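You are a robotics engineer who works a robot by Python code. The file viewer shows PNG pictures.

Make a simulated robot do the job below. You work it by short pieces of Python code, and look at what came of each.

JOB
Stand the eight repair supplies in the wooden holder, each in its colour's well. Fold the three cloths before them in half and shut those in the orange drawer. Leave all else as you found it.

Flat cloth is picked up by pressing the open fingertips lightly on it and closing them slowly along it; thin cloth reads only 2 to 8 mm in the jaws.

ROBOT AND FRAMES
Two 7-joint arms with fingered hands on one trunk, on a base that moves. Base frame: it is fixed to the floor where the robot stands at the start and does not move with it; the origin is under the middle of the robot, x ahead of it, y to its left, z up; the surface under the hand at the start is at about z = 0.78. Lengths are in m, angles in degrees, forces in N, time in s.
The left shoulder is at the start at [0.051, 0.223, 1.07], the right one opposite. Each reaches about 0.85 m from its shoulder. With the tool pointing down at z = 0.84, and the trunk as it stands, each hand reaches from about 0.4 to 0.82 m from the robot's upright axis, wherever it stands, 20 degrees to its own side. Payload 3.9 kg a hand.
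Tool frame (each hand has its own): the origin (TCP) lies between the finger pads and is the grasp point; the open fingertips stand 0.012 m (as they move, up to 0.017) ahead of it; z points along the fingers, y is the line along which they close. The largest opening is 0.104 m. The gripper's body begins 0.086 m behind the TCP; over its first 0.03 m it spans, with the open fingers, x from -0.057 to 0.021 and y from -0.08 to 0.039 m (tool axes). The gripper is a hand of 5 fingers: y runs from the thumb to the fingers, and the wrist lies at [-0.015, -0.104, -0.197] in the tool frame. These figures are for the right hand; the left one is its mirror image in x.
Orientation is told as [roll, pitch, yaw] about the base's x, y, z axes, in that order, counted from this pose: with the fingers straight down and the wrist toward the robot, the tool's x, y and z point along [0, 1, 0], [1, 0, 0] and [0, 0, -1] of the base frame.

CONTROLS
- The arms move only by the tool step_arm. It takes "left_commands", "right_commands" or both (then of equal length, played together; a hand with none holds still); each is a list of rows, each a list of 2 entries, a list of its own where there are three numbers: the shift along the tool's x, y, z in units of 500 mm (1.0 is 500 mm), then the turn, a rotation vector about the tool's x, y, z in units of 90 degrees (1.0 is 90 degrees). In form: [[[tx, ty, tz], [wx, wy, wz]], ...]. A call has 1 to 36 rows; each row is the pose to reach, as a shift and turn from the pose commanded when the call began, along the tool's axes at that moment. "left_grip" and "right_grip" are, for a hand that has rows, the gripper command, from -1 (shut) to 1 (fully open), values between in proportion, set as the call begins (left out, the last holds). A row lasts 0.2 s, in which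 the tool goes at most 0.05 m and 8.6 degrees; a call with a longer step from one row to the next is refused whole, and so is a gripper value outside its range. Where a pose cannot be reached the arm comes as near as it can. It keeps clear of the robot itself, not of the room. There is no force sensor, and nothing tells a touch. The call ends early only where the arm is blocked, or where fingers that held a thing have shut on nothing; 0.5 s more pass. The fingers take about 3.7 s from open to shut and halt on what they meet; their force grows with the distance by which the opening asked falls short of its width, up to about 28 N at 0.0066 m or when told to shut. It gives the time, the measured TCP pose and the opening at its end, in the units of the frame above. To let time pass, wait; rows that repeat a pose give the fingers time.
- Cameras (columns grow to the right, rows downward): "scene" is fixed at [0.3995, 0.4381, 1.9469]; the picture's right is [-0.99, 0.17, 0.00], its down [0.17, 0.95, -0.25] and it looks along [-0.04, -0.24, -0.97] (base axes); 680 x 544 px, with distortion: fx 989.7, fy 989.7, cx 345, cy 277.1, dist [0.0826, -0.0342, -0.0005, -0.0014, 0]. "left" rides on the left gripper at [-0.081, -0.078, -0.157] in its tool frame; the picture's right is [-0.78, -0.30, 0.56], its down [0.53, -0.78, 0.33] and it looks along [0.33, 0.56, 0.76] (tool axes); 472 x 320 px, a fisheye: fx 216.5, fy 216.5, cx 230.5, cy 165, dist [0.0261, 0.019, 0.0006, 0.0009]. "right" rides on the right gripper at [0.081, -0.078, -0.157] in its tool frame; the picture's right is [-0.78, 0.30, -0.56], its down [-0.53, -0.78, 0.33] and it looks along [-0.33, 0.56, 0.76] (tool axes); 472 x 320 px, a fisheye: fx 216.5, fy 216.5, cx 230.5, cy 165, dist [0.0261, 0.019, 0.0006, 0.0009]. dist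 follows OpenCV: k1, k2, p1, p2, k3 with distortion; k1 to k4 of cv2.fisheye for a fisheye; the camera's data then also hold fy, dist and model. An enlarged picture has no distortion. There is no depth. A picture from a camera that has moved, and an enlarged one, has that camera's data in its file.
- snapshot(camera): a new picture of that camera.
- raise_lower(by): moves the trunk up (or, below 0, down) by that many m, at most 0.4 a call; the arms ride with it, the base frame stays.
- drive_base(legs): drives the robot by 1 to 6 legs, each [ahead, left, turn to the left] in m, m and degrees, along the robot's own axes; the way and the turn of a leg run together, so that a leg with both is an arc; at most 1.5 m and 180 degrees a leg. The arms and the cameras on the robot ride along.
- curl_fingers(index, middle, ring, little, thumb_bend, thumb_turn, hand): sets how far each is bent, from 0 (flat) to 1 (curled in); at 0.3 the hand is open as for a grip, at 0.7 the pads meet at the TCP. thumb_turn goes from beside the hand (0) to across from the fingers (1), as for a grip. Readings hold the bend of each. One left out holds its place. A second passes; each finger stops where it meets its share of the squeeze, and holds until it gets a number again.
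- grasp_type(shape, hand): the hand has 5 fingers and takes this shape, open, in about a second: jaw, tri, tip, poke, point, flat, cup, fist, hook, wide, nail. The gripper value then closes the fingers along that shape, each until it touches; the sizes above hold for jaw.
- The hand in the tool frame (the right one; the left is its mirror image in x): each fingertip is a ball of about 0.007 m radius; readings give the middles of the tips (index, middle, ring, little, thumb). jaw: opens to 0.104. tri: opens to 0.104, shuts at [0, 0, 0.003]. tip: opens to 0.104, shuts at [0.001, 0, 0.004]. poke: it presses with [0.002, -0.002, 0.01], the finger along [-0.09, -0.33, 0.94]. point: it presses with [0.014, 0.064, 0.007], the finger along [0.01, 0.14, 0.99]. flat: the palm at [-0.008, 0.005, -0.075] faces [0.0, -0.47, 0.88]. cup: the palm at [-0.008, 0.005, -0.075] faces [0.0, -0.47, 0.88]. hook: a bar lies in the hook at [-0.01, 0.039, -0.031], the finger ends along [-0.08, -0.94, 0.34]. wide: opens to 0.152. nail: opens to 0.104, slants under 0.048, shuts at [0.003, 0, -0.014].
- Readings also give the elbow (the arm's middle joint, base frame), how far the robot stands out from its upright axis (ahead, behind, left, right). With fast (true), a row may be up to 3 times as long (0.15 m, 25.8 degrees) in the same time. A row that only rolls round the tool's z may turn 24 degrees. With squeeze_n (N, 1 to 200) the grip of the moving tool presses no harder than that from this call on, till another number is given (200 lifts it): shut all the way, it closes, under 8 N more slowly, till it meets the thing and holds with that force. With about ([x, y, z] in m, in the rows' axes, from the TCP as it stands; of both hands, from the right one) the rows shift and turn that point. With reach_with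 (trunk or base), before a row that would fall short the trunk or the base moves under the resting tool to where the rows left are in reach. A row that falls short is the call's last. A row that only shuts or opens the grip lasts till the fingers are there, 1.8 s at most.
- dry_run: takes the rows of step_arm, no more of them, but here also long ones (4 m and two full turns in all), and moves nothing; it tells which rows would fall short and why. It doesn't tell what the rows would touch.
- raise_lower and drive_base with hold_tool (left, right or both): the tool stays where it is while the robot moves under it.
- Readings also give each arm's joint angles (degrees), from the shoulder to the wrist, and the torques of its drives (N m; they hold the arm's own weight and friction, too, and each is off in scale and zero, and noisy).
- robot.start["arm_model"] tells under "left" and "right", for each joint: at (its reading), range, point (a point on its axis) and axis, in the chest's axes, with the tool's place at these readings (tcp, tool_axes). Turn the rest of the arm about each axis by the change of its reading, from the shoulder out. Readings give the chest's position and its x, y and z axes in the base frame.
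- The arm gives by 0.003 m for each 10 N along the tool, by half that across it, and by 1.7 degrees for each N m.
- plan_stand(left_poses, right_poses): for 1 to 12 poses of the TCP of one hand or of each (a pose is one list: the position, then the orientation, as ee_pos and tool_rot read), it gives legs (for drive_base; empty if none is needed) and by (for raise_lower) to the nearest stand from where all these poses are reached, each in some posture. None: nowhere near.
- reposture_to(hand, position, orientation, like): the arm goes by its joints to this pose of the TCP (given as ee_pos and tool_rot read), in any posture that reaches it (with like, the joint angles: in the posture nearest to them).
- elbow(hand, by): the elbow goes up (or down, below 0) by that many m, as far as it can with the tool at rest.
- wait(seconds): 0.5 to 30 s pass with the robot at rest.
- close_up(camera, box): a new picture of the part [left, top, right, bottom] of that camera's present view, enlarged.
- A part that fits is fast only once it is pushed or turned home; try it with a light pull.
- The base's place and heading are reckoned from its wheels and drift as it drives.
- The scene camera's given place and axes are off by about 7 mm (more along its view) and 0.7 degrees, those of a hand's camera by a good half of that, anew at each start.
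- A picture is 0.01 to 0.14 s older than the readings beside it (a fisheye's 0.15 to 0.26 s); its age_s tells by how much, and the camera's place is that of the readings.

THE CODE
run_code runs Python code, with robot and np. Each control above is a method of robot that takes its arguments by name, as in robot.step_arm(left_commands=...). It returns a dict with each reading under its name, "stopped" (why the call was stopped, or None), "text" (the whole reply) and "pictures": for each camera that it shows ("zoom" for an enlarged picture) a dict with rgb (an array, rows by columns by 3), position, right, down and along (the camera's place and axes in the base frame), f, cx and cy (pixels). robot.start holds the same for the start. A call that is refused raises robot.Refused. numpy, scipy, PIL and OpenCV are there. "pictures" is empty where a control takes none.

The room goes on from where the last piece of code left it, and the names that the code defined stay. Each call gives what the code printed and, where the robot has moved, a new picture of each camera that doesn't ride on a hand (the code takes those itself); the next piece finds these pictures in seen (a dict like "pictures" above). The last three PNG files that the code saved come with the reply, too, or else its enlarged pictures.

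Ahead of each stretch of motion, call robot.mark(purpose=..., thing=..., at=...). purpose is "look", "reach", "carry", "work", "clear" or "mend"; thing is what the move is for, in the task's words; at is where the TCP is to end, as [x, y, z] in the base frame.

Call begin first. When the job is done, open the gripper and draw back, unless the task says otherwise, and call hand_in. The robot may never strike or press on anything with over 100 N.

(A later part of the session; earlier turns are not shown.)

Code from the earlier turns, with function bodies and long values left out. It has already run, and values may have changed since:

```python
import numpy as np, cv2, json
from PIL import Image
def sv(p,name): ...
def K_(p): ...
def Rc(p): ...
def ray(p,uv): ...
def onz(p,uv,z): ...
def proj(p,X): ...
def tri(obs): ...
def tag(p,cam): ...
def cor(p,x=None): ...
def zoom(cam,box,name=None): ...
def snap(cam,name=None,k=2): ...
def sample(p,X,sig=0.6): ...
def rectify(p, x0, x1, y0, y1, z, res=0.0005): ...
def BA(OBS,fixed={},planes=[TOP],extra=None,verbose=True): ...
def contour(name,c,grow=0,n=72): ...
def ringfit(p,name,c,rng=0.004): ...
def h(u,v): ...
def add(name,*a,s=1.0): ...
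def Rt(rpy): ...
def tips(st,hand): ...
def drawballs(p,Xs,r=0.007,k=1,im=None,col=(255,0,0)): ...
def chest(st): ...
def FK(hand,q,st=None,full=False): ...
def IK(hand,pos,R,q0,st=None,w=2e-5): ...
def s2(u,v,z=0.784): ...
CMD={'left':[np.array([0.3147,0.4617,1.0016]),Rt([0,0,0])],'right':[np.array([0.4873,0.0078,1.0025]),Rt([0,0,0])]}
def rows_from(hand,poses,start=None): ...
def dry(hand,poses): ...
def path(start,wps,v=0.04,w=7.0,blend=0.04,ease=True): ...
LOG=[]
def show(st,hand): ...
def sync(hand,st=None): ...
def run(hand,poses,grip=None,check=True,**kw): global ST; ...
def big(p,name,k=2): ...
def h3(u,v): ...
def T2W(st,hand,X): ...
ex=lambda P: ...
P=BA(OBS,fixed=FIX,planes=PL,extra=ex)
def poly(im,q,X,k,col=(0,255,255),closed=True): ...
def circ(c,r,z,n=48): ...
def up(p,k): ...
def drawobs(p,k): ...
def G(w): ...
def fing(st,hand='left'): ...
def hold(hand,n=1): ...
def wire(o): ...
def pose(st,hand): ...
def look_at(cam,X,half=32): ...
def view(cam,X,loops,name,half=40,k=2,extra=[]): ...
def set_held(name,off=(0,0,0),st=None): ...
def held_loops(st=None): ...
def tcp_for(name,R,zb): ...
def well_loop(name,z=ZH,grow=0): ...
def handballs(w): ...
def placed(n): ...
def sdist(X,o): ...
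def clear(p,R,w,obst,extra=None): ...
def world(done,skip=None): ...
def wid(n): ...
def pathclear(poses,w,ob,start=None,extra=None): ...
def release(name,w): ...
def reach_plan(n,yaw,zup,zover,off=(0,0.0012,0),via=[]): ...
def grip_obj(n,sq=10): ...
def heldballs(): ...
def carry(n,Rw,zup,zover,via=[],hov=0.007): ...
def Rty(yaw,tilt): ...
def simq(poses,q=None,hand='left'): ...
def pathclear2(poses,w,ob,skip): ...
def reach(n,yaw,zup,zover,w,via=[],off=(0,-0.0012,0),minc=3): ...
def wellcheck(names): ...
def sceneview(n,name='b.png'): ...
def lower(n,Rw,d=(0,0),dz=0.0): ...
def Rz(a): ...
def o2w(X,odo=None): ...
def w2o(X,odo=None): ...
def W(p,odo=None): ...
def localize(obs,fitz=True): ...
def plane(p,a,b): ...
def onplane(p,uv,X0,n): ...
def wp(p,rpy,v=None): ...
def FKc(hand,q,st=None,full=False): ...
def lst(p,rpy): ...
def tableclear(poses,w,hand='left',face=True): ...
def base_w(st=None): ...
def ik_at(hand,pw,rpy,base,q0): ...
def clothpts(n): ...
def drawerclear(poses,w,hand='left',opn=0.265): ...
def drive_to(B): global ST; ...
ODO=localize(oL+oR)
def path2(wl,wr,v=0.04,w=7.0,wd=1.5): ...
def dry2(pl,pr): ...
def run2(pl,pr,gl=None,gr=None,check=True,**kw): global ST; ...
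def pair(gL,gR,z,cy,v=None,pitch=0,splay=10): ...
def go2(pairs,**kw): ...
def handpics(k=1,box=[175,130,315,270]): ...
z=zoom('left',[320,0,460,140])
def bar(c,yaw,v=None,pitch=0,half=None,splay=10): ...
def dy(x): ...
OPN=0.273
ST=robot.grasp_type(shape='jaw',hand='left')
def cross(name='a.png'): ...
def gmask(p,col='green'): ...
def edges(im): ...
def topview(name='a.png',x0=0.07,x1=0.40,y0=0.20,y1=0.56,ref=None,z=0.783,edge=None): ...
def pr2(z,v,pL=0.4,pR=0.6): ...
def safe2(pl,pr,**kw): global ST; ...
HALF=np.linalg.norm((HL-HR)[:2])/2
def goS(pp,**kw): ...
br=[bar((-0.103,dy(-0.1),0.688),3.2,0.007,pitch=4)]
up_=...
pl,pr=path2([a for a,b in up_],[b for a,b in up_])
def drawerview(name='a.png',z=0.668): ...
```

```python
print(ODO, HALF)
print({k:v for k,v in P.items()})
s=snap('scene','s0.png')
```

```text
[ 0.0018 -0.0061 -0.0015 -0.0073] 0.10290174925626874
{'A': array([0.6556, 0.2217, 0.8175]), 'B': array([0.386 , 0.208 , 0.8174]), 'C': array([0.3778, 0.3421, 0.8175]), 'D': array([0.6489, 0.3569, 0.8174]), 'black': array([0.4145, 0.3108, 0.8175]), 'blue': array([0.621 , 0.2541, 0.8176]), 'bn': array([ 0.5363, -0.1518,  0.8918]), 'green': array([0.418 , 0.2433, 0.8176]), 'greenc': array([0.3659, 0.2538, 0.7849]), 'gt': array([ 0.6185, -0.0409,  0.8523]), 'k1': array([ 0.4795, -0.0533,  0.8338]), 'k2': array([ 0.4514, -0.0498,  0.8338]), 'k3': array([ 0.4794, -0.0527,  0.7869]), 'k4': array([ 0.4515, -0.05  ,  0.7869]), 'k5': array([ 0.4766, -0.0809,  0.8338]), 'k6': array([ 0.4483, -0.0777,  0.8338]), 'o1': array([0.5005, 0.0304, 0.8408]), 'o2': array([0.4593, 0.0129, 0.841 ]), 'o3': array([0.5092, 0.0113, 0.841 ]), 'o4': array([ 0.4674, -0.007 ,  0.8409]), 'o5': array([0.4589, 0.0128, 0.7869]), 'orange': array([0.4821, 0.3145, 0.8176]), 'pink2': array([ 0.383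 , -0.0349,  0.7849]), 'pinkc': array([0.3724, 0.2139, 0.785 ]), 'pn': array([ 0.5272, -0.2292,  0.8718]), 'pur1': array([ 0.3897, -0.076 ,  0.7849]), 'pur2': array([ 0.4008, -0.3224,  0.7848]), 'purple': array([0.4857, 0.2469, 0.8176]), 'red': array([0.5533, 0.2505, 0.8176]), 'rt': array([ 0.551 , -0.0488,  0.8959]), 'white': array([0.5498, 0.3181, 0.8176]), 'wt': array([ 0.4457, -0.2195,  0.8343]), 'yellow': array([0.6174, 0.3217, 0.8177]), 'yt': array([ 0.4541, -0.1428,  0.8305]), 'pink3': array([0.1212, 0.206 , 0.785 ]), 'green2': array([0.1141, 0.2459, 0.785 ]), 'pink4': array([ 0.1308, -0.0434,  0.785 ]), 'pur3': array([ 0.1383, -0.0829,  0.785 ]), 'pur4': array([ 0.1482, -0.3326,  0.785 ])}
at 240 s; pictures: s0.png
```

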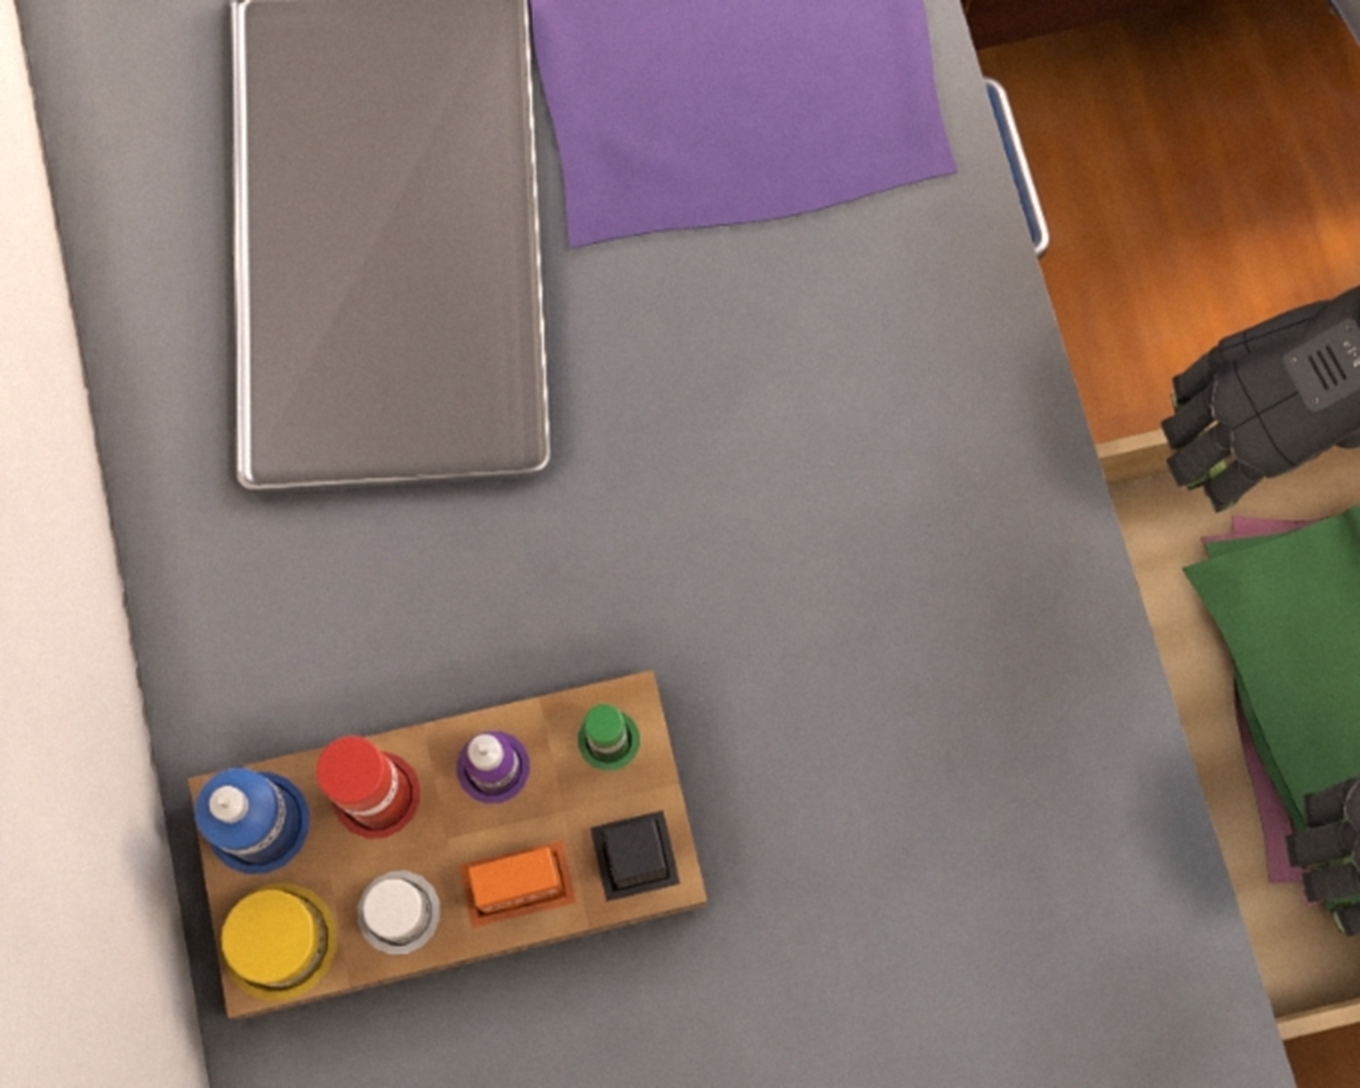

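```python
print(ST['text'][:2500])
HALF=0.1035
pp=[bar((0.12,0.2,0.885),2.4,0.045),bar((0.261,0.0435,0.87),2.4,0.045)]
pl,pr=path2([a for a,b in pp],[b for a,b in pp]); print(len(pl)); print(dry2(pl,pr))
```

```text
time: 240.5
left_ee_pos: [0.0203, 0.379, 0.8708]
left_tool_rot: [0.1, 0.0, -6.6]
left_gripper_width: 0.0222
left_shape: jaw
left_bend: [0.62, 0.62, 0.62, 0.61, 0.62, 1.0]
left_fingertips: [[-0.0058, 0.018, 0.0038], [0.0114, 0.0174, 0.0041], [0.0285, 0.0184, 0.0], [0.0426, 0.0208, -0.0118], [0.0002, -0.0186, 0.0028]]
left_joint angles: [71.2, 51.8, -58.8, 131.7, 49.9, -90.8, 60.8]
left_joint torques: [11.45, 2.07, 6.81, 1.49, -0.78, 0.27, 0.05]
left_elbow: [-0.186, 0.675, 0.98]
right_ee_pos: [0.0317, 0.173, 0.8721]
right_tool_rot: [0.2, -0.1, 13.5]
right_gripper_width: 0.0211
right_shape: jaw
right_bend: [0.62, 0.61, 0.61, 0.61, 0.62, 1.0]
right_fingertips: [[0.0062, 0.0175, 0.0033], [-0.0115, 0.0188, 0.004], [-0.0276, 0.0192, 0.0], [-0.043, 0.0205, -0.0118], [-0.0005, -0.0189, 0.0026]]
right_joint angles: [76.9, 27.9, -67.0, 122.9, 43.7, -98.7, 67.8]
right_joint torques: [14.76, -0.21, 6.9, 0.77, -0.72, 0.33, -0.01]
right_elbow: [-0.084, -0.152, 0.968]
left joints allow a turn about the tool's z of: [230.0, -100.0]
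right joints allow a turn about the tool's z of: [130.0, -230.0]
trunk travel left (down, up): [-0.192, 0.2]
robot x, y, heading: [-0.421, 0.1999, 1.1]
stands out: [0.52, 0.42, 0.54, 0.43]
chest position: [-0.4109, 0.2011, 1.074]
chest axes: [[0.9892, 0.0223, -0.1448], [-0.0226, 0.9997, -0.0007], [0.1448, 0.0039, 0.9895]]
9
every row is in reach
left fingertips at the last pose, as now bent (base frame): [[0.27, 0.147, 0.867], [0.272, 0.163, 0.867], [0.275, 0.18, 0.871], [0.278, 0.195, 0.883], [0.234, 0.157, 0.868]]
right fingertips at the last pose, as now bent (base frame): [[0.279, -0.043, 0.867], [0.284, -0.059, 0.867], [0.288, -0.076, 0.871], [0.293, -0.09, 0.883], [0.245, -0.057, 0.868]]
at 240 s; pictures: scene
```

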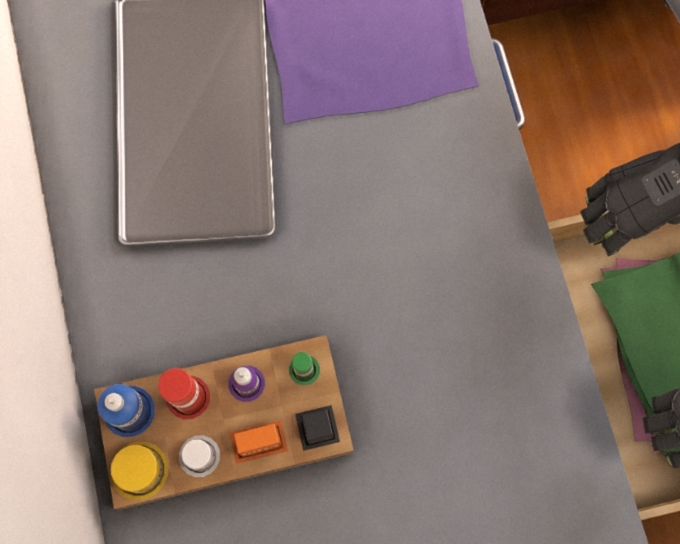

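```python
robot.mark(purpose='reach',thing='purple cloth',at=[0.269,-0.099,0.80])
pp=[bar((0.261,0.0435,0.87),2.4,0.045)]
goS(pp,gl=G(0.074),gr=G(0.074))
a=snap('left','l.png'); b=snap('right','r.png')
```

```text
t=243.4 left world [0.2569 0.1469 0.8685] rot [0.2, -0.1, -7.0] w 0.0752
  bend [0.42, 0.42, 0.42, 0.42, 0.41, 0.99] w 0.0752 tips [[-0.006, 0.0436, 0.0039], [0.0105, 0.0444, 0.0037], [0.0279, 0.0448, 0.0], [0.0426, 0.0447, -0.0127], [-0.0001, -0.0456, 0.0031]]
t=243.4 right world [ 0.2646 -0.0607  0.8688] rot [0.2, 0.1, 13.0] w 0.0758
  bend [0.41, 0.42, 0.41, 0.42, 0.41, 0.99] w 0.0758 tips [[0.0062, 0.0445, 0.0038], [-0.0112, 0.0441, 0.0043], [-0.0278, 0.0455, 0.0007], [-0.0419, 0.0463, -0.0141], [-0.0002, -0.0448, 0.0024]]
at 243 s; pictures: scene, l.png, r.png
```

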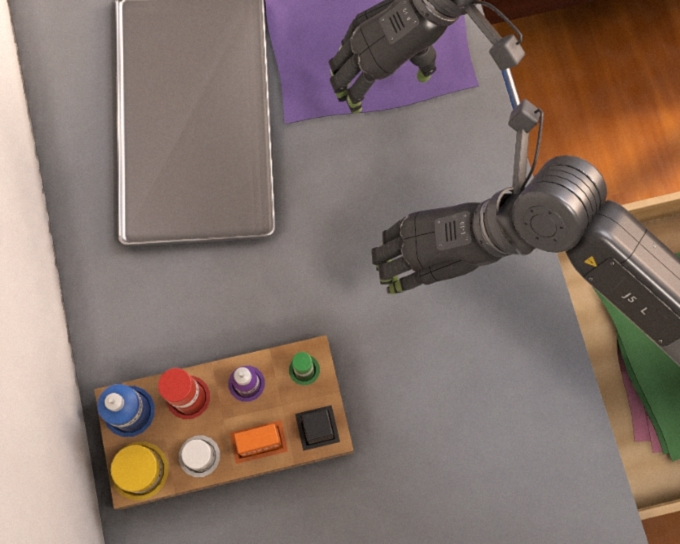

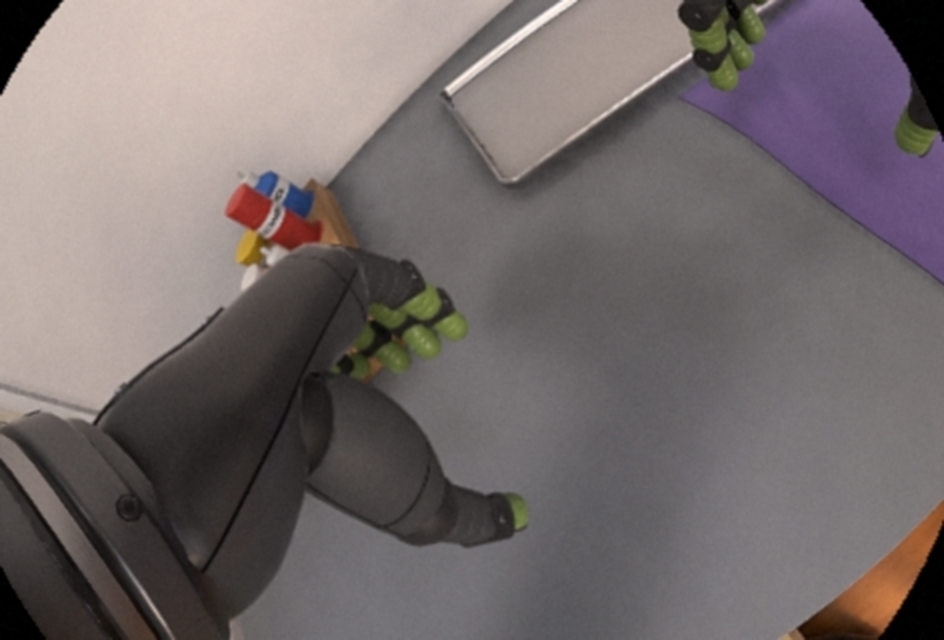

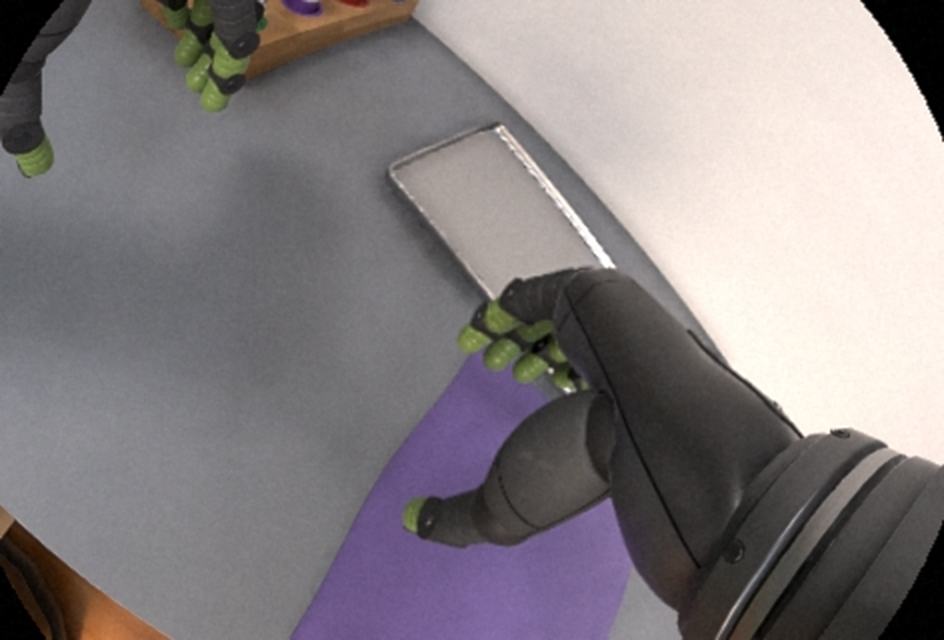

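```python
print(ST['right_elbow'],ST['left_elbow'],ST['stands out'])
assert ST['right_elbow'][2]>0.88
robot.mark(purpose='reach',thing='purple cloth',at=[0.265,-0.099,0.87])
drive_to((-0.41,-0.05))
a=snap('left','l.png'); b=snap('right','r.png')
```

```text
[-0.108, -0.21, 1.003] [-0.055, 0.403, 1.02] [0.76, 0.42, 0.28, 0.5]
None 245.7 (array([-0.4114, -0.0531]), np.float64(0.8810345658154515))
left [ 0.2639 -0.0959  0.8692] [0.3, -0.1, -6.7] 0.0752
right [ 0.2735 -0.3034  0.8685] [0.3, 0.0, 13.3] 0.0758
at 246 s; pictures: scene, l.png, r.png
```

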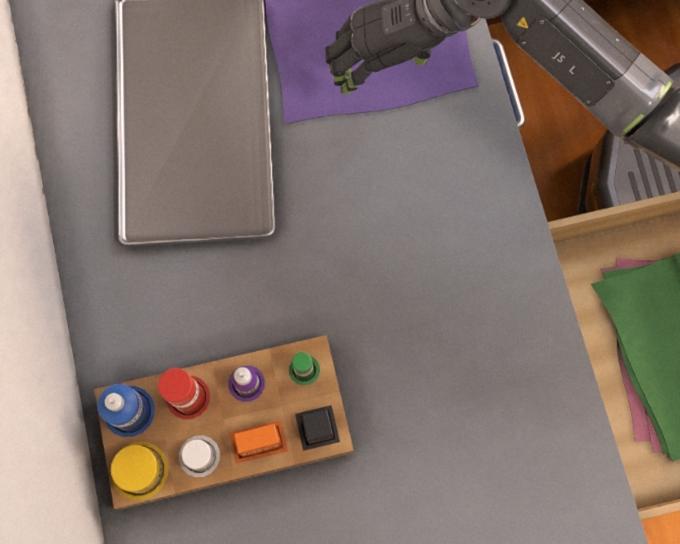

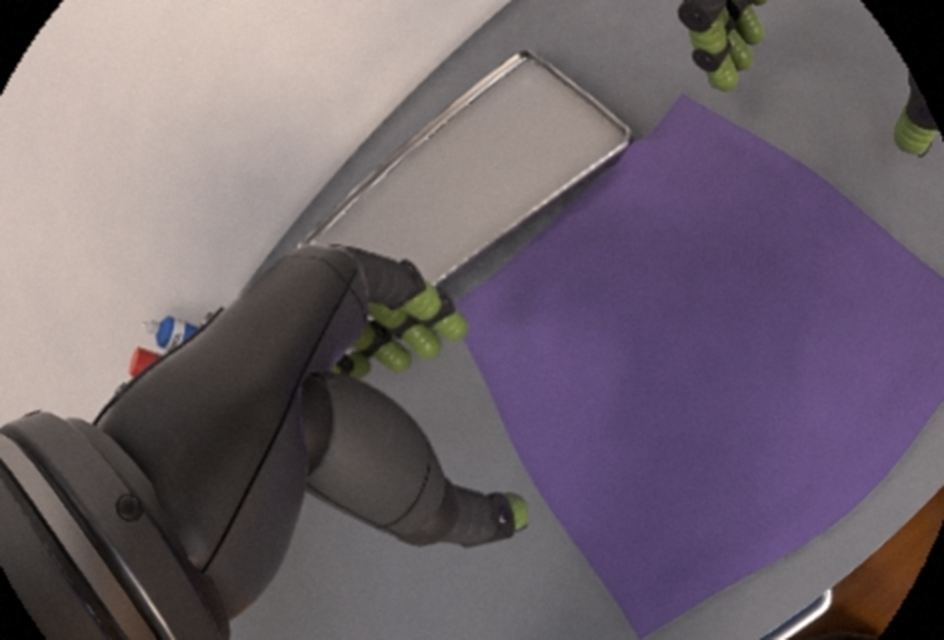

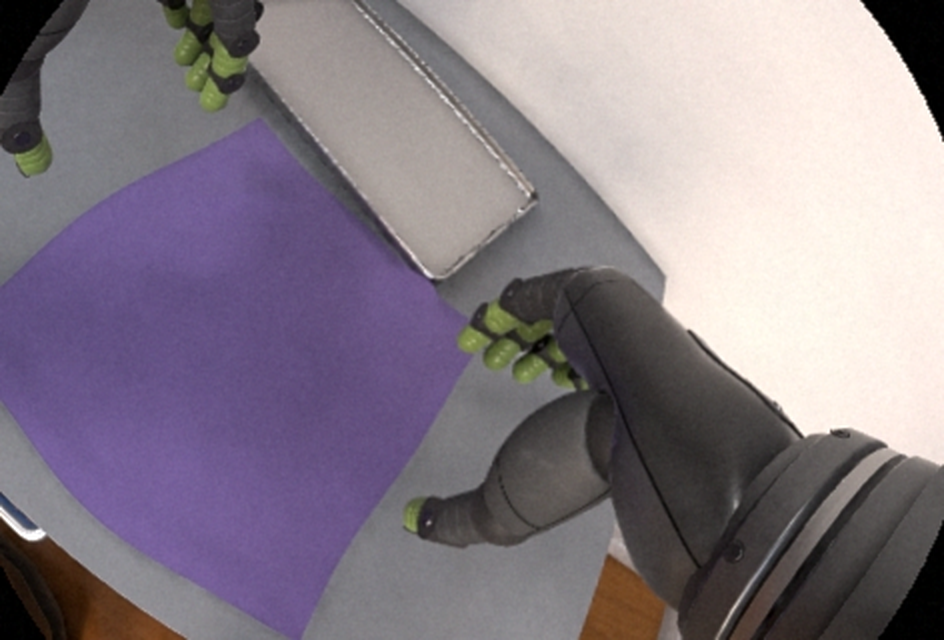

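```python
obs=[(a,h(684,95),P['pur2']),(a,h(640,637),P['pur3']),(b,h(259,118),P['pur1']),(b,h(301,641),P['pur4'])]
for p,uv,X in obs: print(onz(W(p),uv,0.785) if True else '',X)
```

```text
[ 0.3974 -0.3198  0.785 ] [ 0.4008 -0.3224  0.7848]
[ 0.1396 -0.0844  0.785 ] [ 0.1383 -0.0829  0.785 ]
[ 0.386  -0.0738  0.785 ] [ 0.3897 -0.076   0.7849]
[ 0.1494 -0.329   0.785 ] [ 0.1482 -0.3326  0.785 ]
at 246 s; pictures: none, as the robot has not moved
```

```python
def pmask(im):
    f=im.astype(float); return (f[...,2]>1.25*f[...,1])&(f[...,0]>1.08*f[...,1])
REFP=topview('a.png',0.10,0.44,-0.36,-0.04,z=0.784)
for p in REFP:
    B=rectify(W(p),0.10,0.44,-0.36,-0.04,0.784,res=0.0006); m=cv2.morphologyEx(pmask(B).astype(np.uint8),cv2.MORPH_OPEN,np.ones((3,3)))
    for y in (-0.09,-0.10,-0.115,-0.15,-0.2,-0.25,-0.29,-0.303,-0.315):
        u=int(round((-0.04-y)/0.0006)); v=np.where(m[:,u])[0]
        if len(v): print(y,round(0.44-v.max()*0.0006,4),round(0.44-v.min()*0.0006,4),round(0.44-(v.max()+v.min())*0.0003,4))
    for x in (0.225,0.27,0.315):
        v=int(round((0.44-x)/0.0006)); u=np.where(m[v])[0]
        if len(u): print('x',x,round(-0.04-u.min()*0.0006,4),round(-0.04-u.max()*0.0006,4))
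    print()
```

```text
-0.09 0.1394 0.3896 0.2645
-0.1 0.14 0.389 0.2645
-0.115 0.1406 0.3872 0.2639
-0.15 0.14 0.3872 0.2636
-0.2 0.1364 0.3902 0.2633
-0.25 0.1418 0.395 0.2684
-0.29 0.1586 0.3938 0.2762
-0.303 0.17 0.3962 0.2831
-0.315 0.1796 0.3992 0.2894
x 0.225 -0.0742 -0.322
x 0.27 -0.0724 -0.3238
x 0.315 -0.076 -0.3226

-0.09 0.167 0.3872 0.2771
-0.1 0.1604 0.386 0.2732
-0.115 0.1496 0.3842 0.2669
-0.15 0.1382 0.3842 0.2612
-0.2 0.1346 0.3878 0.2612
-0.25 0.14 0.3926 0.2663
-0.29 0.1454 0.3908 0.2681
-0.303 0.146 0.3674 0.2567
-0.315 0.1472 0.368 0.2576
x 0.225 -0.073 -0.3202
x 0.27 -0.0712 -0.322
x 0.315 -0.0742 -0.3202

-0.09 0.1388 0.389 0.2639
-0.1 0.1394 0.3884 0.2639
-0.115 0.1406 0.3866 0.2636
-0.15 0.14 0.3854 0.2627
-0.2 0.293 0.389 0.341
-0.25 0.3674 0.3878 0.3776
x 0.225 -0.0754 -0.1348
x 0.27 -0.0742 -0.2326
x 0.315 -0.0772 -0.2404
at 246 s; pictures: a.png
```

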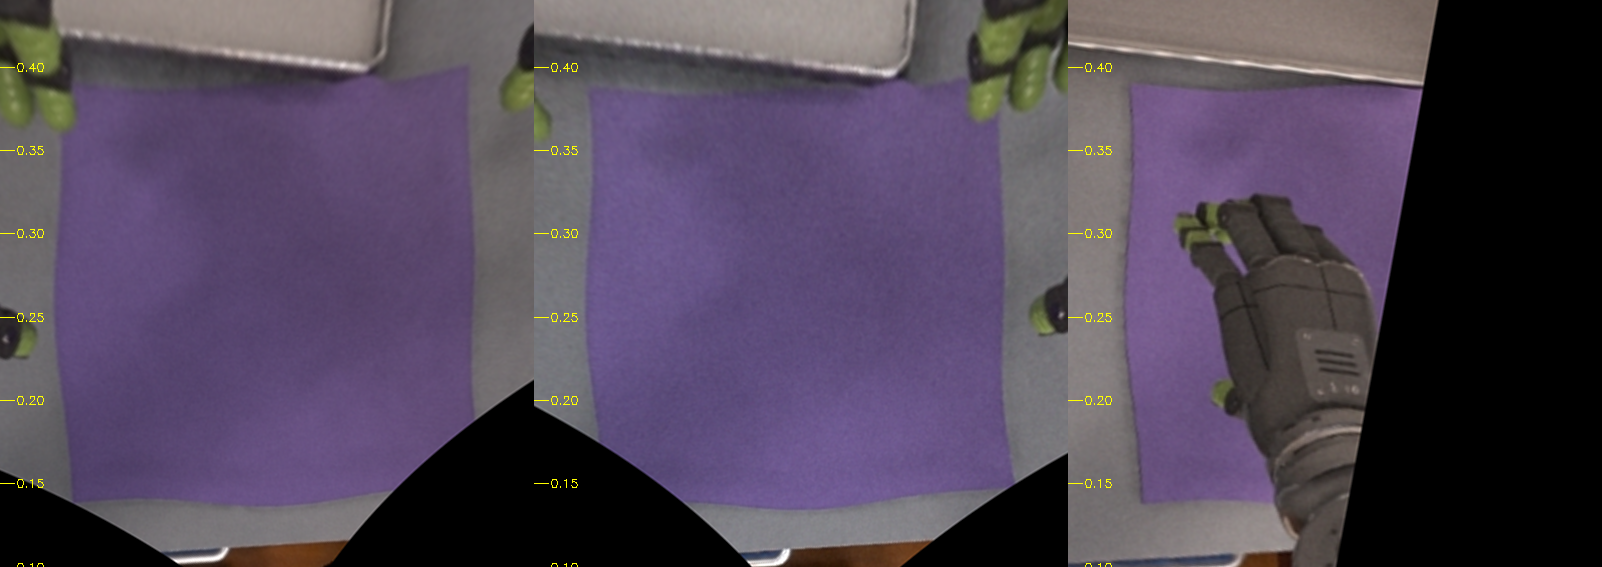

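```python
HALF=0.1015; YAW=2.0; MID=np.array([0.2660,-0.1982])
def barp(z,v,pl_=0.4,pr_=0.6,dx=0):
    return (bar((MID[0]+dx,MID[1],z),YAW,v,pitch=pl_)[0],bar((MID[0]+dx,MID[1],z),YAW,v,pitch=pr_)[1])
robot.mark(purpose='reach',thing='purple cloth',at=o2w(barp(0.7903,0.01)[0][0]).tolist())
goS([barp(0.803,0.03),barp(0.7903,0.005)])
for hnd in('left','right'): print(hnd,(np.array(ST[hnd+'_ee_pos'])-CMD[hnd][0])*1000)
cross('a.png')
```

```text
t=247.5 left world [ 0.2626 -0.0966  0.792 ] rot [-0.1, -0.1, -7.5] w 0.075
  bend [0.42, 0.42, 0.42, 0.42, 0.41, 0.99] w 0.075 tips [[-0.006, 0.0436, 0.0039], [0.0105, 0.0444, 0.0037], [0.0279, 0.0448, 0.0], [0.0426, 0.0447, -0.0127], [-0.0001, -0.0456, 0.0031]]
t=247.5 right world [ 0.2699 -0.2991  0.792 ] rot [0.2, 0.5, 12.5] w 0.0756
  bend [0.41, 0.42, 0.41, 0.42, 0.41, 0.99] w 0.0756 tips [[0.0062, 0.0445, 0.0038], [-0.0112, 0.0441, 0.0043], [-0.0278, 0.0455, 0.0007], [-0.0419, 0.0463, -0.0141], [-0.0002, -0.0448, 0.0024]]
left [0.1111 0.1158 1.6556]
right [0.3432 0.5349 1.6556]
at 248 s; pictures: scene, a.png
```

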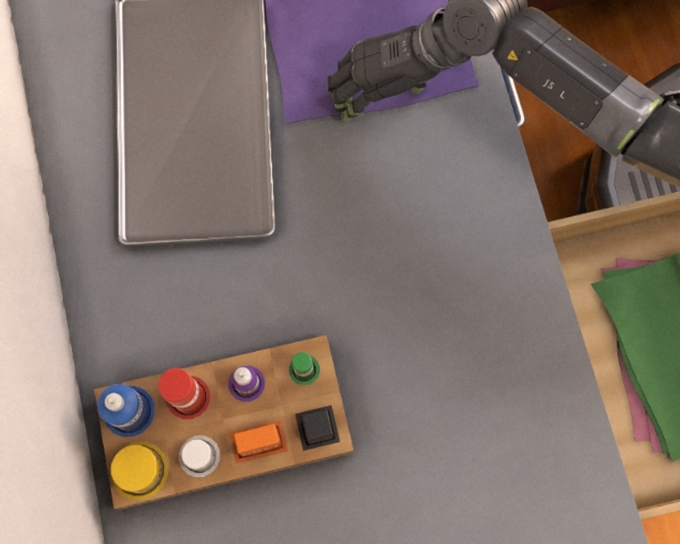

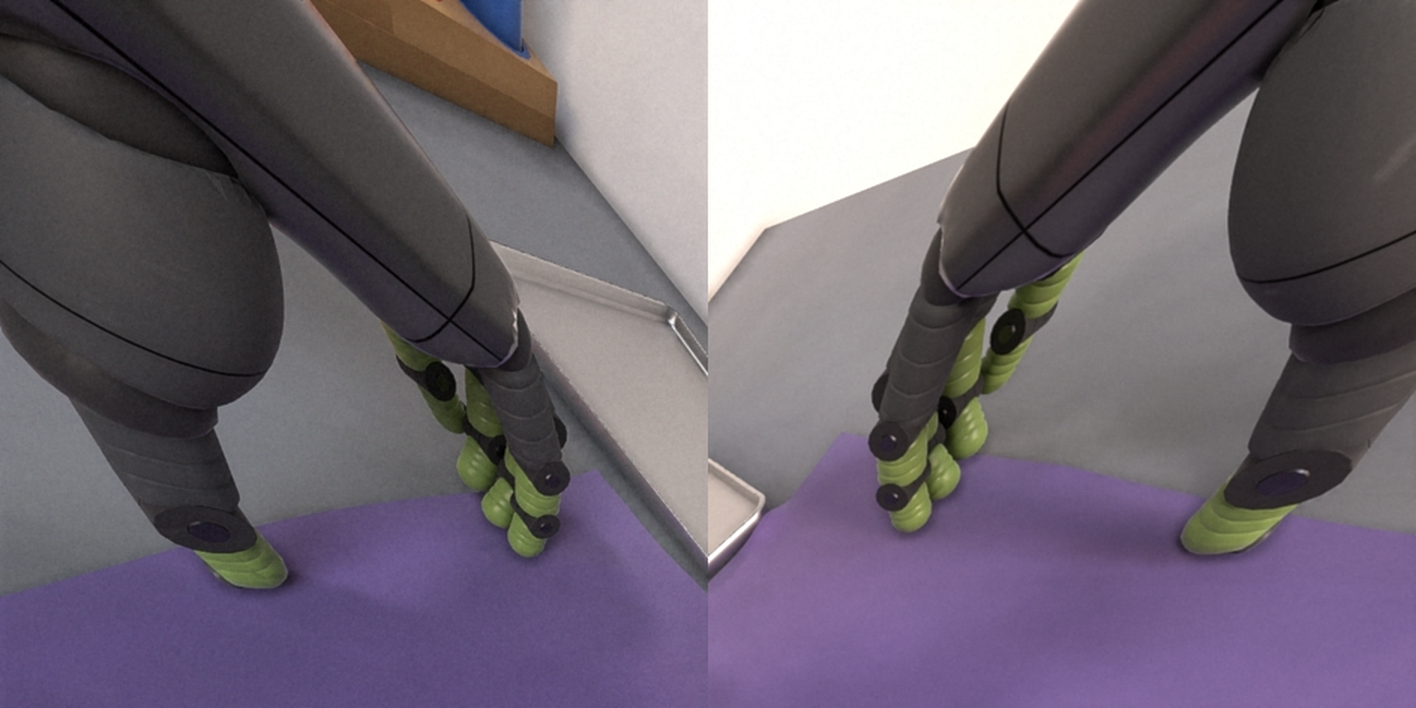

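```python
robot.mark(purpose='work',thing='purple cloth',at=o2w(CMD['left'][0]).tolist())
safe2(hold('left',3),hold('right',3),gl=G(0.042),gr=G(0.042),squeeze_n=20)
cross('a.png')
```

```text
STOPPED stopped in row 2 (right hand): the held thing left the tool; the commanded pose is now the measured one
t=249.1 left world [ 0.2625 -0.0969  0.791 ] rot [-0.1, 0.1, -7.6] w 0.0308
  bend [0.68, 0.58, 0.6, 0.6, 0.63, 1.0] w 0.0308 tips [[-0.0063, 0.013, 0.001], [0.011, 0.0237, 0.003], [0.0281, 0.0211, 0.0003], [0.0415, 0.023, -0.0134], [-0.0016, -0.0081, -0.0019]]
t=249.1 right world [ 0.269  -0.2989  0.7917] rot [0.2, 0.6, 12.5] w 0.038
  bend [0.55, 0.55, 0.54, 0.54, 0.56, 1.0] w 0.038 tips [[0.0066, 0.0258, 0.0036], [-0.0109, 0.027, 0.0027], [-0.028, 0.0277, 0.0], [-0.0426, 0.0307, -0.0122], [-0.0003, -0.0267, 0.0031]]
at 250 s; pictures: scene, a.png
```

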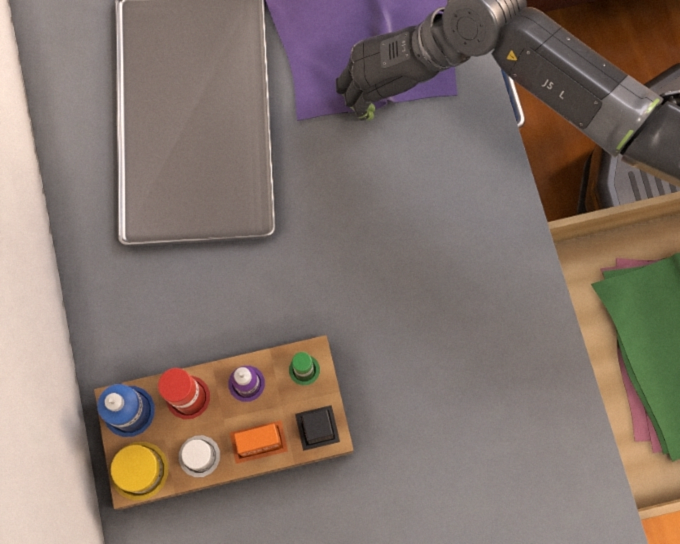

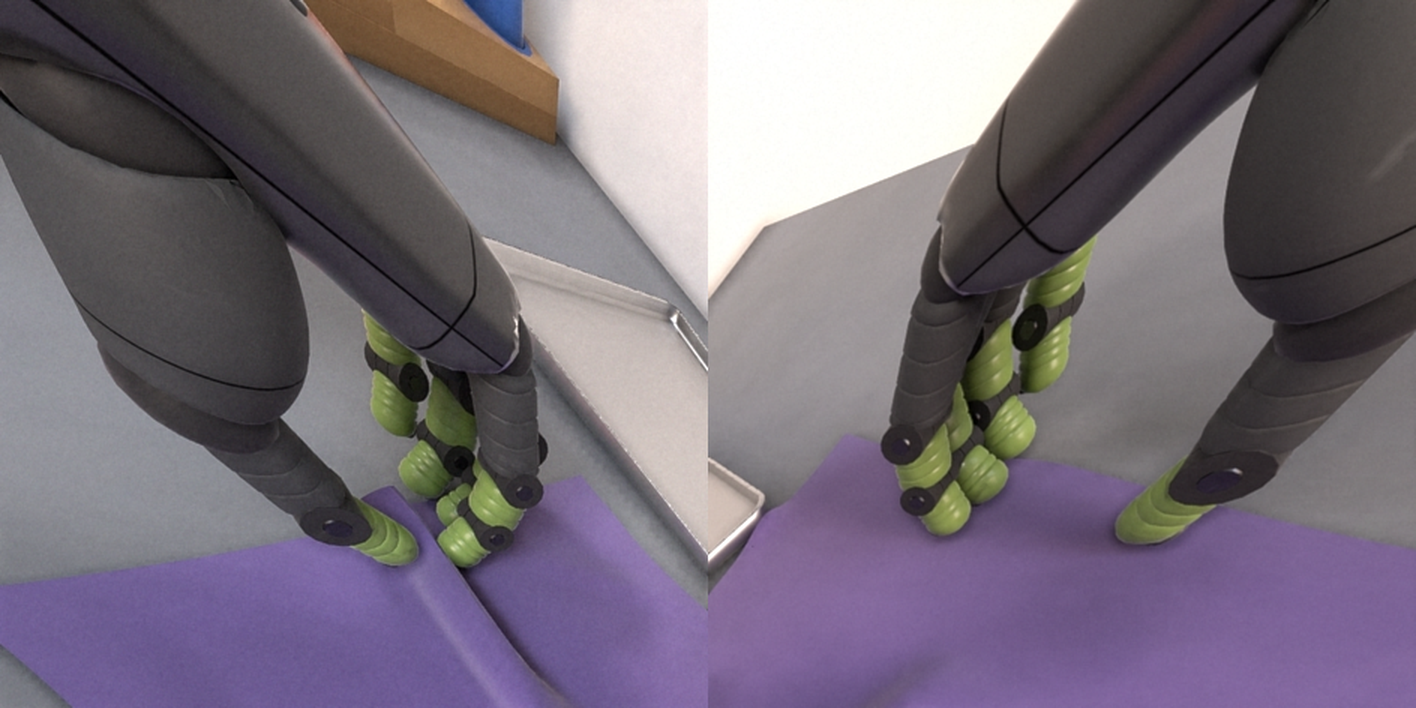

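```python
ps=topview('a.png',0.10,0.44,-0.36,-0.04,ref=REFP,z=0.784,edge=pmask)
print(ST['text'][:1500])
zl=zoom('left',[150,100,390,260]); zr_=zoom('right',[80,100,320,260])
Image.fromarray(np.vstack([zl['rgb'],zr_['rgb']])).save('b.png')
```

```text
time: 249.1
left_ee_pos: [0.2613, -0.0889, 0.7925]
left_tool_rot: [-0.1, 0.1, -7.6]
left_gripper_width: 0.0308
left_shape: jaw
left_bend: [0.68, 0.58, 0.6, 0.6, 0.63, 1.0]
left_fingertips: [[-0.0063, 0.013, 0.001], [0.011, 0.0237, 0.003], [0.0281, 0.0211, 0.0003], [0.0415, 0.023, -0.0134], [-0.0016, -0.0081, -0.0019]]
left_joint angles: [84.8, -1.2, -79.5, 51.9, 45.9, -63.6, 49.1]
left_joint torques: [16.58, -0.74, 5.07, 1.86, -0.45, 0.17, -0.03]
left_elbow: [-0.051, 0.161, 0.998]
right_ee_pos: [0.2693, -0.2908, 0.7932]
right_tool_rot: [0.2, 0.6, 12.5]
right_gripper_width: 0.038
right_shape: jaw
right_bend: [0.55, 0.55, 0.54, 0.54, 0.56, 1.0]
right_fingertips: [[0.0066, 0.0258, 0.0036], [-0.0109, 0.027, 0.0027], [-0.028, 0.0277, 0.0], [-0.0426, 0.0307, -0.0122], [-0.0003, -0.0267, 0.0031]]
right_joint angles: [74.0, 38.6, -60.6, 70.8, 57.6, -61.0, 17.4]
right_joint torques: [16.52, 2.46, 6.09, 1.36, -0.26, 0.41, 0.0]
right_elbow: [-0.105, -0.451, 0.969]
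left joints allow a turn about the tool's z of: [50.0, -40.0]
right joints allow a turn about the tool's z of: [100.0, -60.0]
trunk travel left (down, up): [-0.192, 0.199]
robot x, y, heading: [-0.4129, -0.05, 1.3]
stands out: [0.74, 0.42, 0.28, 0.49]
chest position: [-0.4011, -0.0468, 1.0748]
chest axes: [[0.9891, 0.0282, -0.1444], [-0.0283, 0.9996, 0.0014], [0.1444, 0.0027, 0.9895]]
stopped in row 2 (right hand): the held thing left the tool; the commanded pose is now the measured one
at 250 s; pictures: a.png, b.png
```

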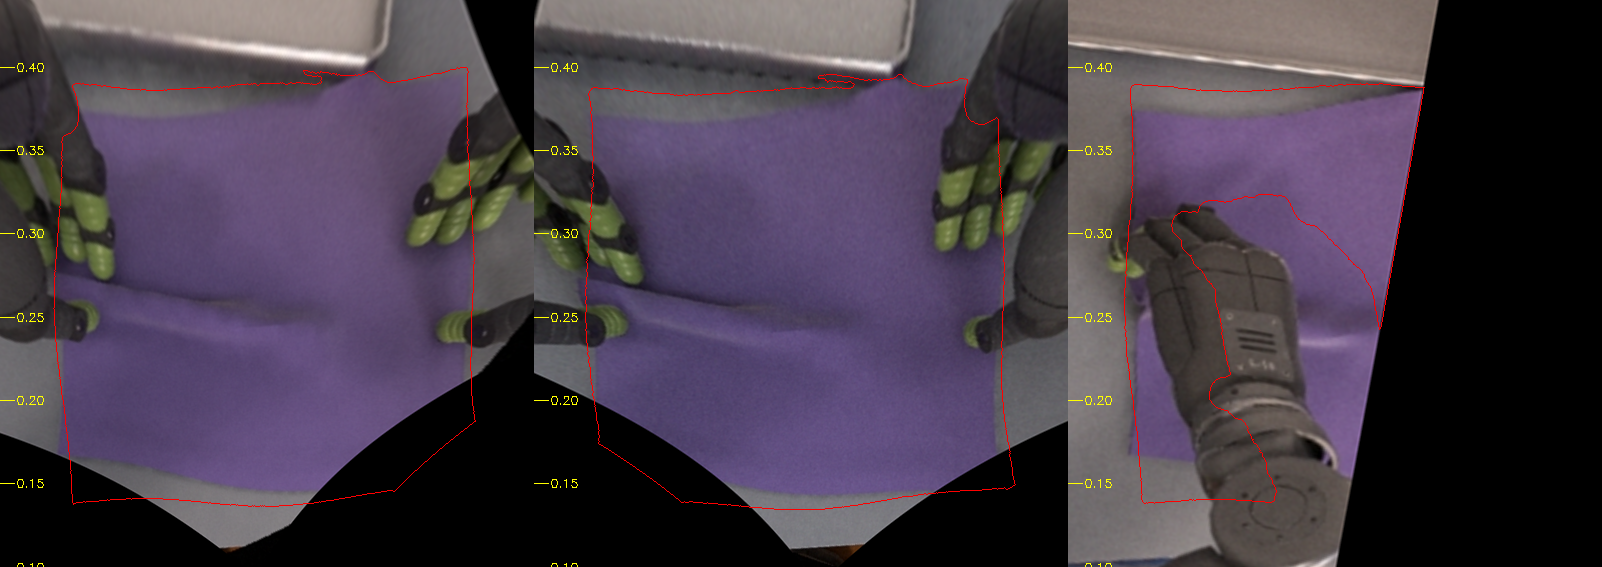

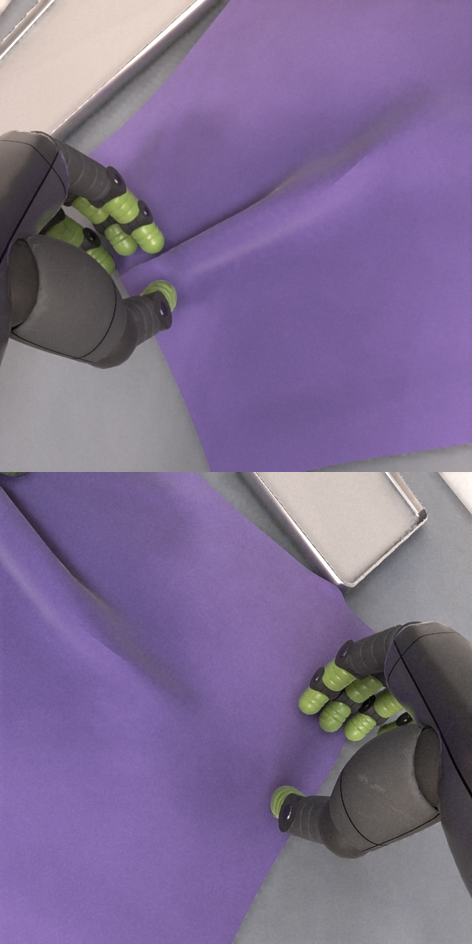

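```python
X=np.array([0.395,-0.255,0.787])
ims=[]
for cam,p in (('left',ps[0]),('right',ps[1])):
    u,v=proj(W(p),X); print(u,v)
    z=zoom(cam,[int(u-40),int(v-40),int(u+40),int(v+40)]); ims.append(np.array(Image.fromarray(z['rgb']).resize((700,700),Image.LANCZOS)))
Image.fromarray(np.hstack(ims)).save('a.png')
z=zoom('scene',[230,0,330,80]); Image.fromarray(z['rgb']).save('b.png')
```

```text
288.51201218865026 33.08836884797617
Traceback (most recent call last):
  File "code116", line 5, in <module>
    z=zoom(cam,[int(u-40),int(v-40),int(u+40),int(v+40)]); ims.append(np.array(Image.fromarray(z['rgb']).resize((700,700),Image.LANCZOS)))
  File "code6", line 13, in zoom
    r=robot.close_up(camera=cam,box=[int(b) for b in box]); p=tag(r['pictures']['zoom'],cam)
Refused: -6 is not a number from 0 to 320
at 250 s; pictures: none, as the robot has not moved
```

```python
ims=[]
for cam,p in (('left',ps[0]),('right',ps[1])):
    u,v=proj(W(p),X); v=max(v,40)
    z=zoom(cam,[int(u-40),int(v-40),int(u+40),int(v+40)]); ims.append(np.array(Image.fromarray(z['rgb']).resize((700,700),Image.LANCZOS)))
Image.fromarray(np.hstack(ims)).save('a.png')
z=zoom('scene',[230,0,330,80]); Image.fromarray(z['rgb']).save('b.png')
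```

```text
at 250 s; pictures: a.png, b.png
```

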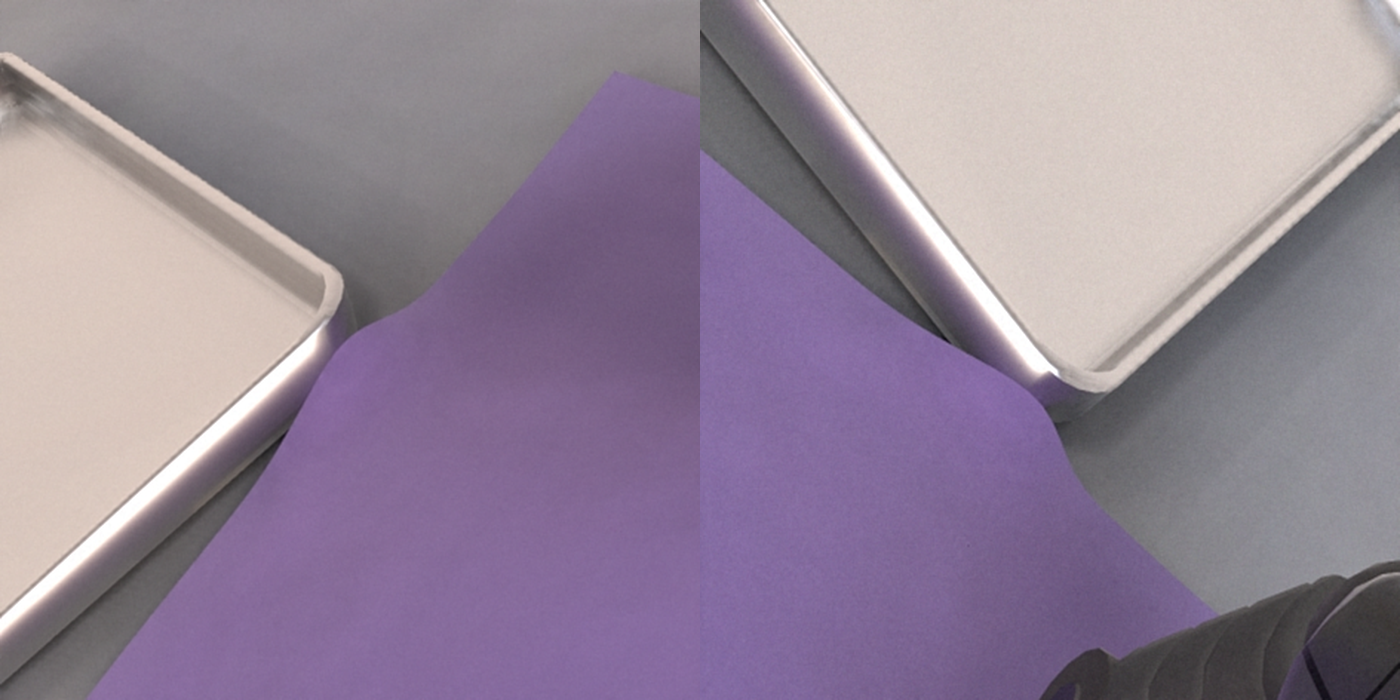

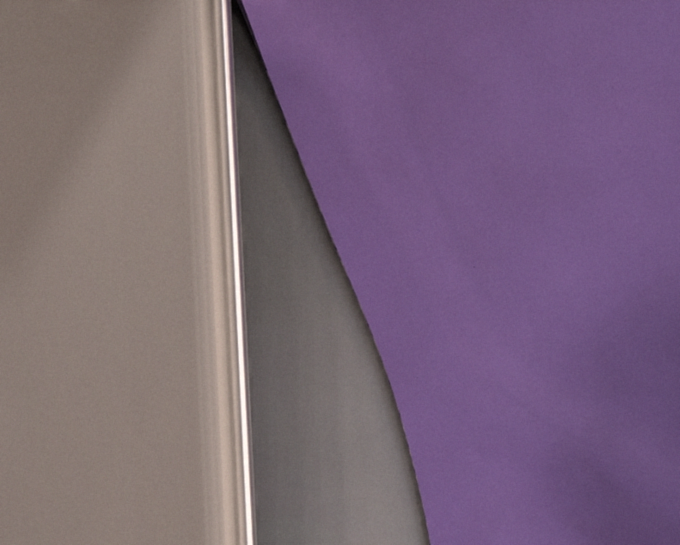

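```python
for s in LOG:
    if s['time']>150 and 'right_ee_pos' in s and 0.785<s['right_ee_pos'][2]<0.803 or (s['time']>150 and 0.785<s['left_ee_pos'][2]<0.803):
        print(s['time'],'L',s['left_ee_pos'],s['left_tool_rot'],s['left_gripper_width'],s['left_bend'][:2],s['left_bend'][4],'| R',s['right_ee_pos'],s['right_tool_rot'],s['right_gripper_width'],s['right_bend'][:2],s['right_bend'][4],(s['stopped'] or '')[:30])
```

```text
157.8 L [0.2437, 0.2027, 0.7985] [0.0, -0.1, -7.1] 0.0485 [0.52, 0.51] 0.52 | R [0.254, -0.0098, 0.7978] [0.0, 0.1, 13.0] 0.0477 [0.52, 0.51] 0.52 
158.7 L [0.2434, 0.2039, 0.7954] [0.0, -0.1, -7.1] 0.0485 [0.52, 0.51] 0.52 | R [0.2543, -0.0102, 0.7952] [0.0, 0.1, 13.0] 0.0477 [0.52, 0.51] 0.52 
159.9 L [0.2435, 0.2029, 0.7937] [0.0, -0.1, -7.1] 0.0486 [0.52, 0.51] 0.51 | R [0.2546, -0.0097, 0.793] [0.0, 0.0, 13.0] 0.0483 [0.52, 0.52] 0.5 
164.4 L [0.2438, 0.2034, 0.793] [0.0, -0.1, -7.1] 0.0 [0.72, 0.68] 0.72 | R [0.2545, -0.0102, 0.7917] [0.0, 0.1, 13.0] 0.0034 [0.72, 0.7] 0.72 
170.9 L [0.2433, 0.2034, 0.8219] [0.0, -0.1, -7.1] 0.0 [0.72, 0.68] 0.72 | R [0.2622, 0.0019, 0.7933] [0.2, 1.0, 12.8] 0.0503 [0.51, 0.51] 0.52 
173.2 L [0.2434, 0.2033, 0.8219] [0.0, 0.0, -7.1] 0.0 [0.72, 0.68] 0.72 | R [0.2619, 0.0015, 0.7923] [0.2, 1.3, 12.8] 0.0127 [0.7, 0.65] 0.66 
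174.7 L [0.2432, 0.2031, 0.8221] [0.0, -0.1, -7.1] 0.0 [0.72, 0.68] 0.73 | R [0.2614, 0.0008, 0.7929] [0.2, 1.4, 12.8] 0.0055 [0.69, 0.68] 0.7 
183.0 L [0.1031, 0.1945, 0.8008] [0.1, 0.0, -6.1] 0.0 [0.72, 0.68] 0.73 | R [0.1156, -0.0082, 0.8021] [0.0, -0.1, 13.8] 0.0023 [0.67, 0.7] 0.71 
201.4 L [0.2248, 0.4908, 0.7938] [-0.2, 0.6, -7.6] 0.0479 [0.52, 0.52] 0.51 | R [0.2344, 0.2845, 0.7932] [0.0, 0.8, 12.5] 0.0473 [0.52, 0.52] 0.52 
204.7 L [0.226, 0.49, 0.7941] [-0.2, 0.4, -7.7] 0.012 [0.61, 0.59] 0.7 | R [0.2357, 0.2849, 0.7937] [-0.1, 0.8, 12.5] 0.0 [0.67, 0.6] 0.7 stopped in row 1 (right hand):
211.0 L [0.2337, 0.4908, 0.7939] [0.3, 0.3, -8.1] 0.0724 [0.42, 0.42] 0.42 | R [0.2341, 0.2851, 0.793] [0.0, 0.4, 11.0] 0.0756 [0.41, 0.41] 0.41 
213.4 L [0.2331, 0.4909, 0.794] [0.2, 0.5, -8.1] 0.0431 [0.53, 0.55] 0.54 | R [0.2343, 0.2851, 0.7933] [0.0, 0.4, 11.0] 0.0255 [0.61, 0.6] 0.61 stopped in row 1 (left hand): 
216.3 L [0.2336, 0.4906, 0.7947] [0.2, 0.5, -8.2] 0.0 [0.7, 0.7] 0.7 | R [0.2346, 0.2854, 0.7937] [0.1, 0.4, 11.0] 0.0 [0.71, 0.7] 0.66 
226.6 L [0.0896, 0.4096, 0.8008] [0.0, 0.0, -6.5] 0.0 [0.68, 0.7] 0.7 | R [0.1016, 0.2035, 0.8011] [0.1, 0.4, 13.8] 0.0 [0.7, 0.71] 0.67 
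247.5 L [0.2614, -0.0886, 0.7935] [-0.1, -0.1, -7.5] 0.075 [0.42, 0.42] 0.41 | R [0.2702, -0.291, 0.7935] [0.2, 0.5, 12.5] 0.0756 [0.41, 0.42] 0.41 
249.1 L [0.2613, -0.0889, 0.7925] [-0.1, 0.1, -7.6] 0.0308 [0.68, 0.58] 0.63 | R [0.2693, -0.2908, 0.7932] [0.2, 0.6, 12.5] 0.038 [0.55, 0.55] 0.56 stopped in row 2 (right hand):
at 250 s; pictures: none, as the robot has not moved
```

```python
robot.mark(purpose='mend',thing='purple cloth',at=[0.27,-0.295,0.80])
pL,RL=CMD['left']; pR,RR=CMD['right']
pl=[(pL+[0,0,-0.001],RL)]*8
tgt=bar((MID[0]+0.001,MID[1]+0.004,0.799),YAW,pitch=0.7)[1]
pr=[(pR+[0,0,0.004],RR),(pR+[0,0,0.007],RR)]+[(pR+[0,0,0.007]+(tgt[0]-pR-[0,0,0.007])*min(1,k/3),tgt[1]) for k in range(1,7)]
safe2(pl,pr,gl=-1,gr=G(0.074),squeeze_n=20)
ps=topview('a.png',0.10,0.44,-0.36,-0.04,ref=REFP,z=0.784,edge=pmask); cross('b.png')
```

```text
t=251.7 left world [ 0.2626 -0.0979  0.792 ] rot [-0.2, 0.1, -7.6] w 0.0049
  bend [0.69, 0.7, 0.71, 0.71, 0.68, 1.0] w 0.0049 tips [[-0.0045, 0.0078, 0.0033], [0.0106, 0.008, 0.0031], [0.0275, 0.0036, 0.0006], [0.0425, 0.0058, -0.013], [-0.0004, -0.0059, 0.0016]]
t=251.7 right world [ 0.2705 -0.296   0.7991] rot [0.3, 0.7, 12.5] w 0.0737
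  bend [0.42, 0.42, 0.42, 0.43, 0.42, 0.99] w 0.0737 tips [[0.006, 0.0439, 0.0039], [-0.0107, 0.0439, 0.0035], [-0.0284, 0.0446, 0.0003], [-0.0421, 0.0449, -0.0131], [0.0006, -0.0453, 0.0036]]
at 252 s; pictures: scene, a.png, b.png
```

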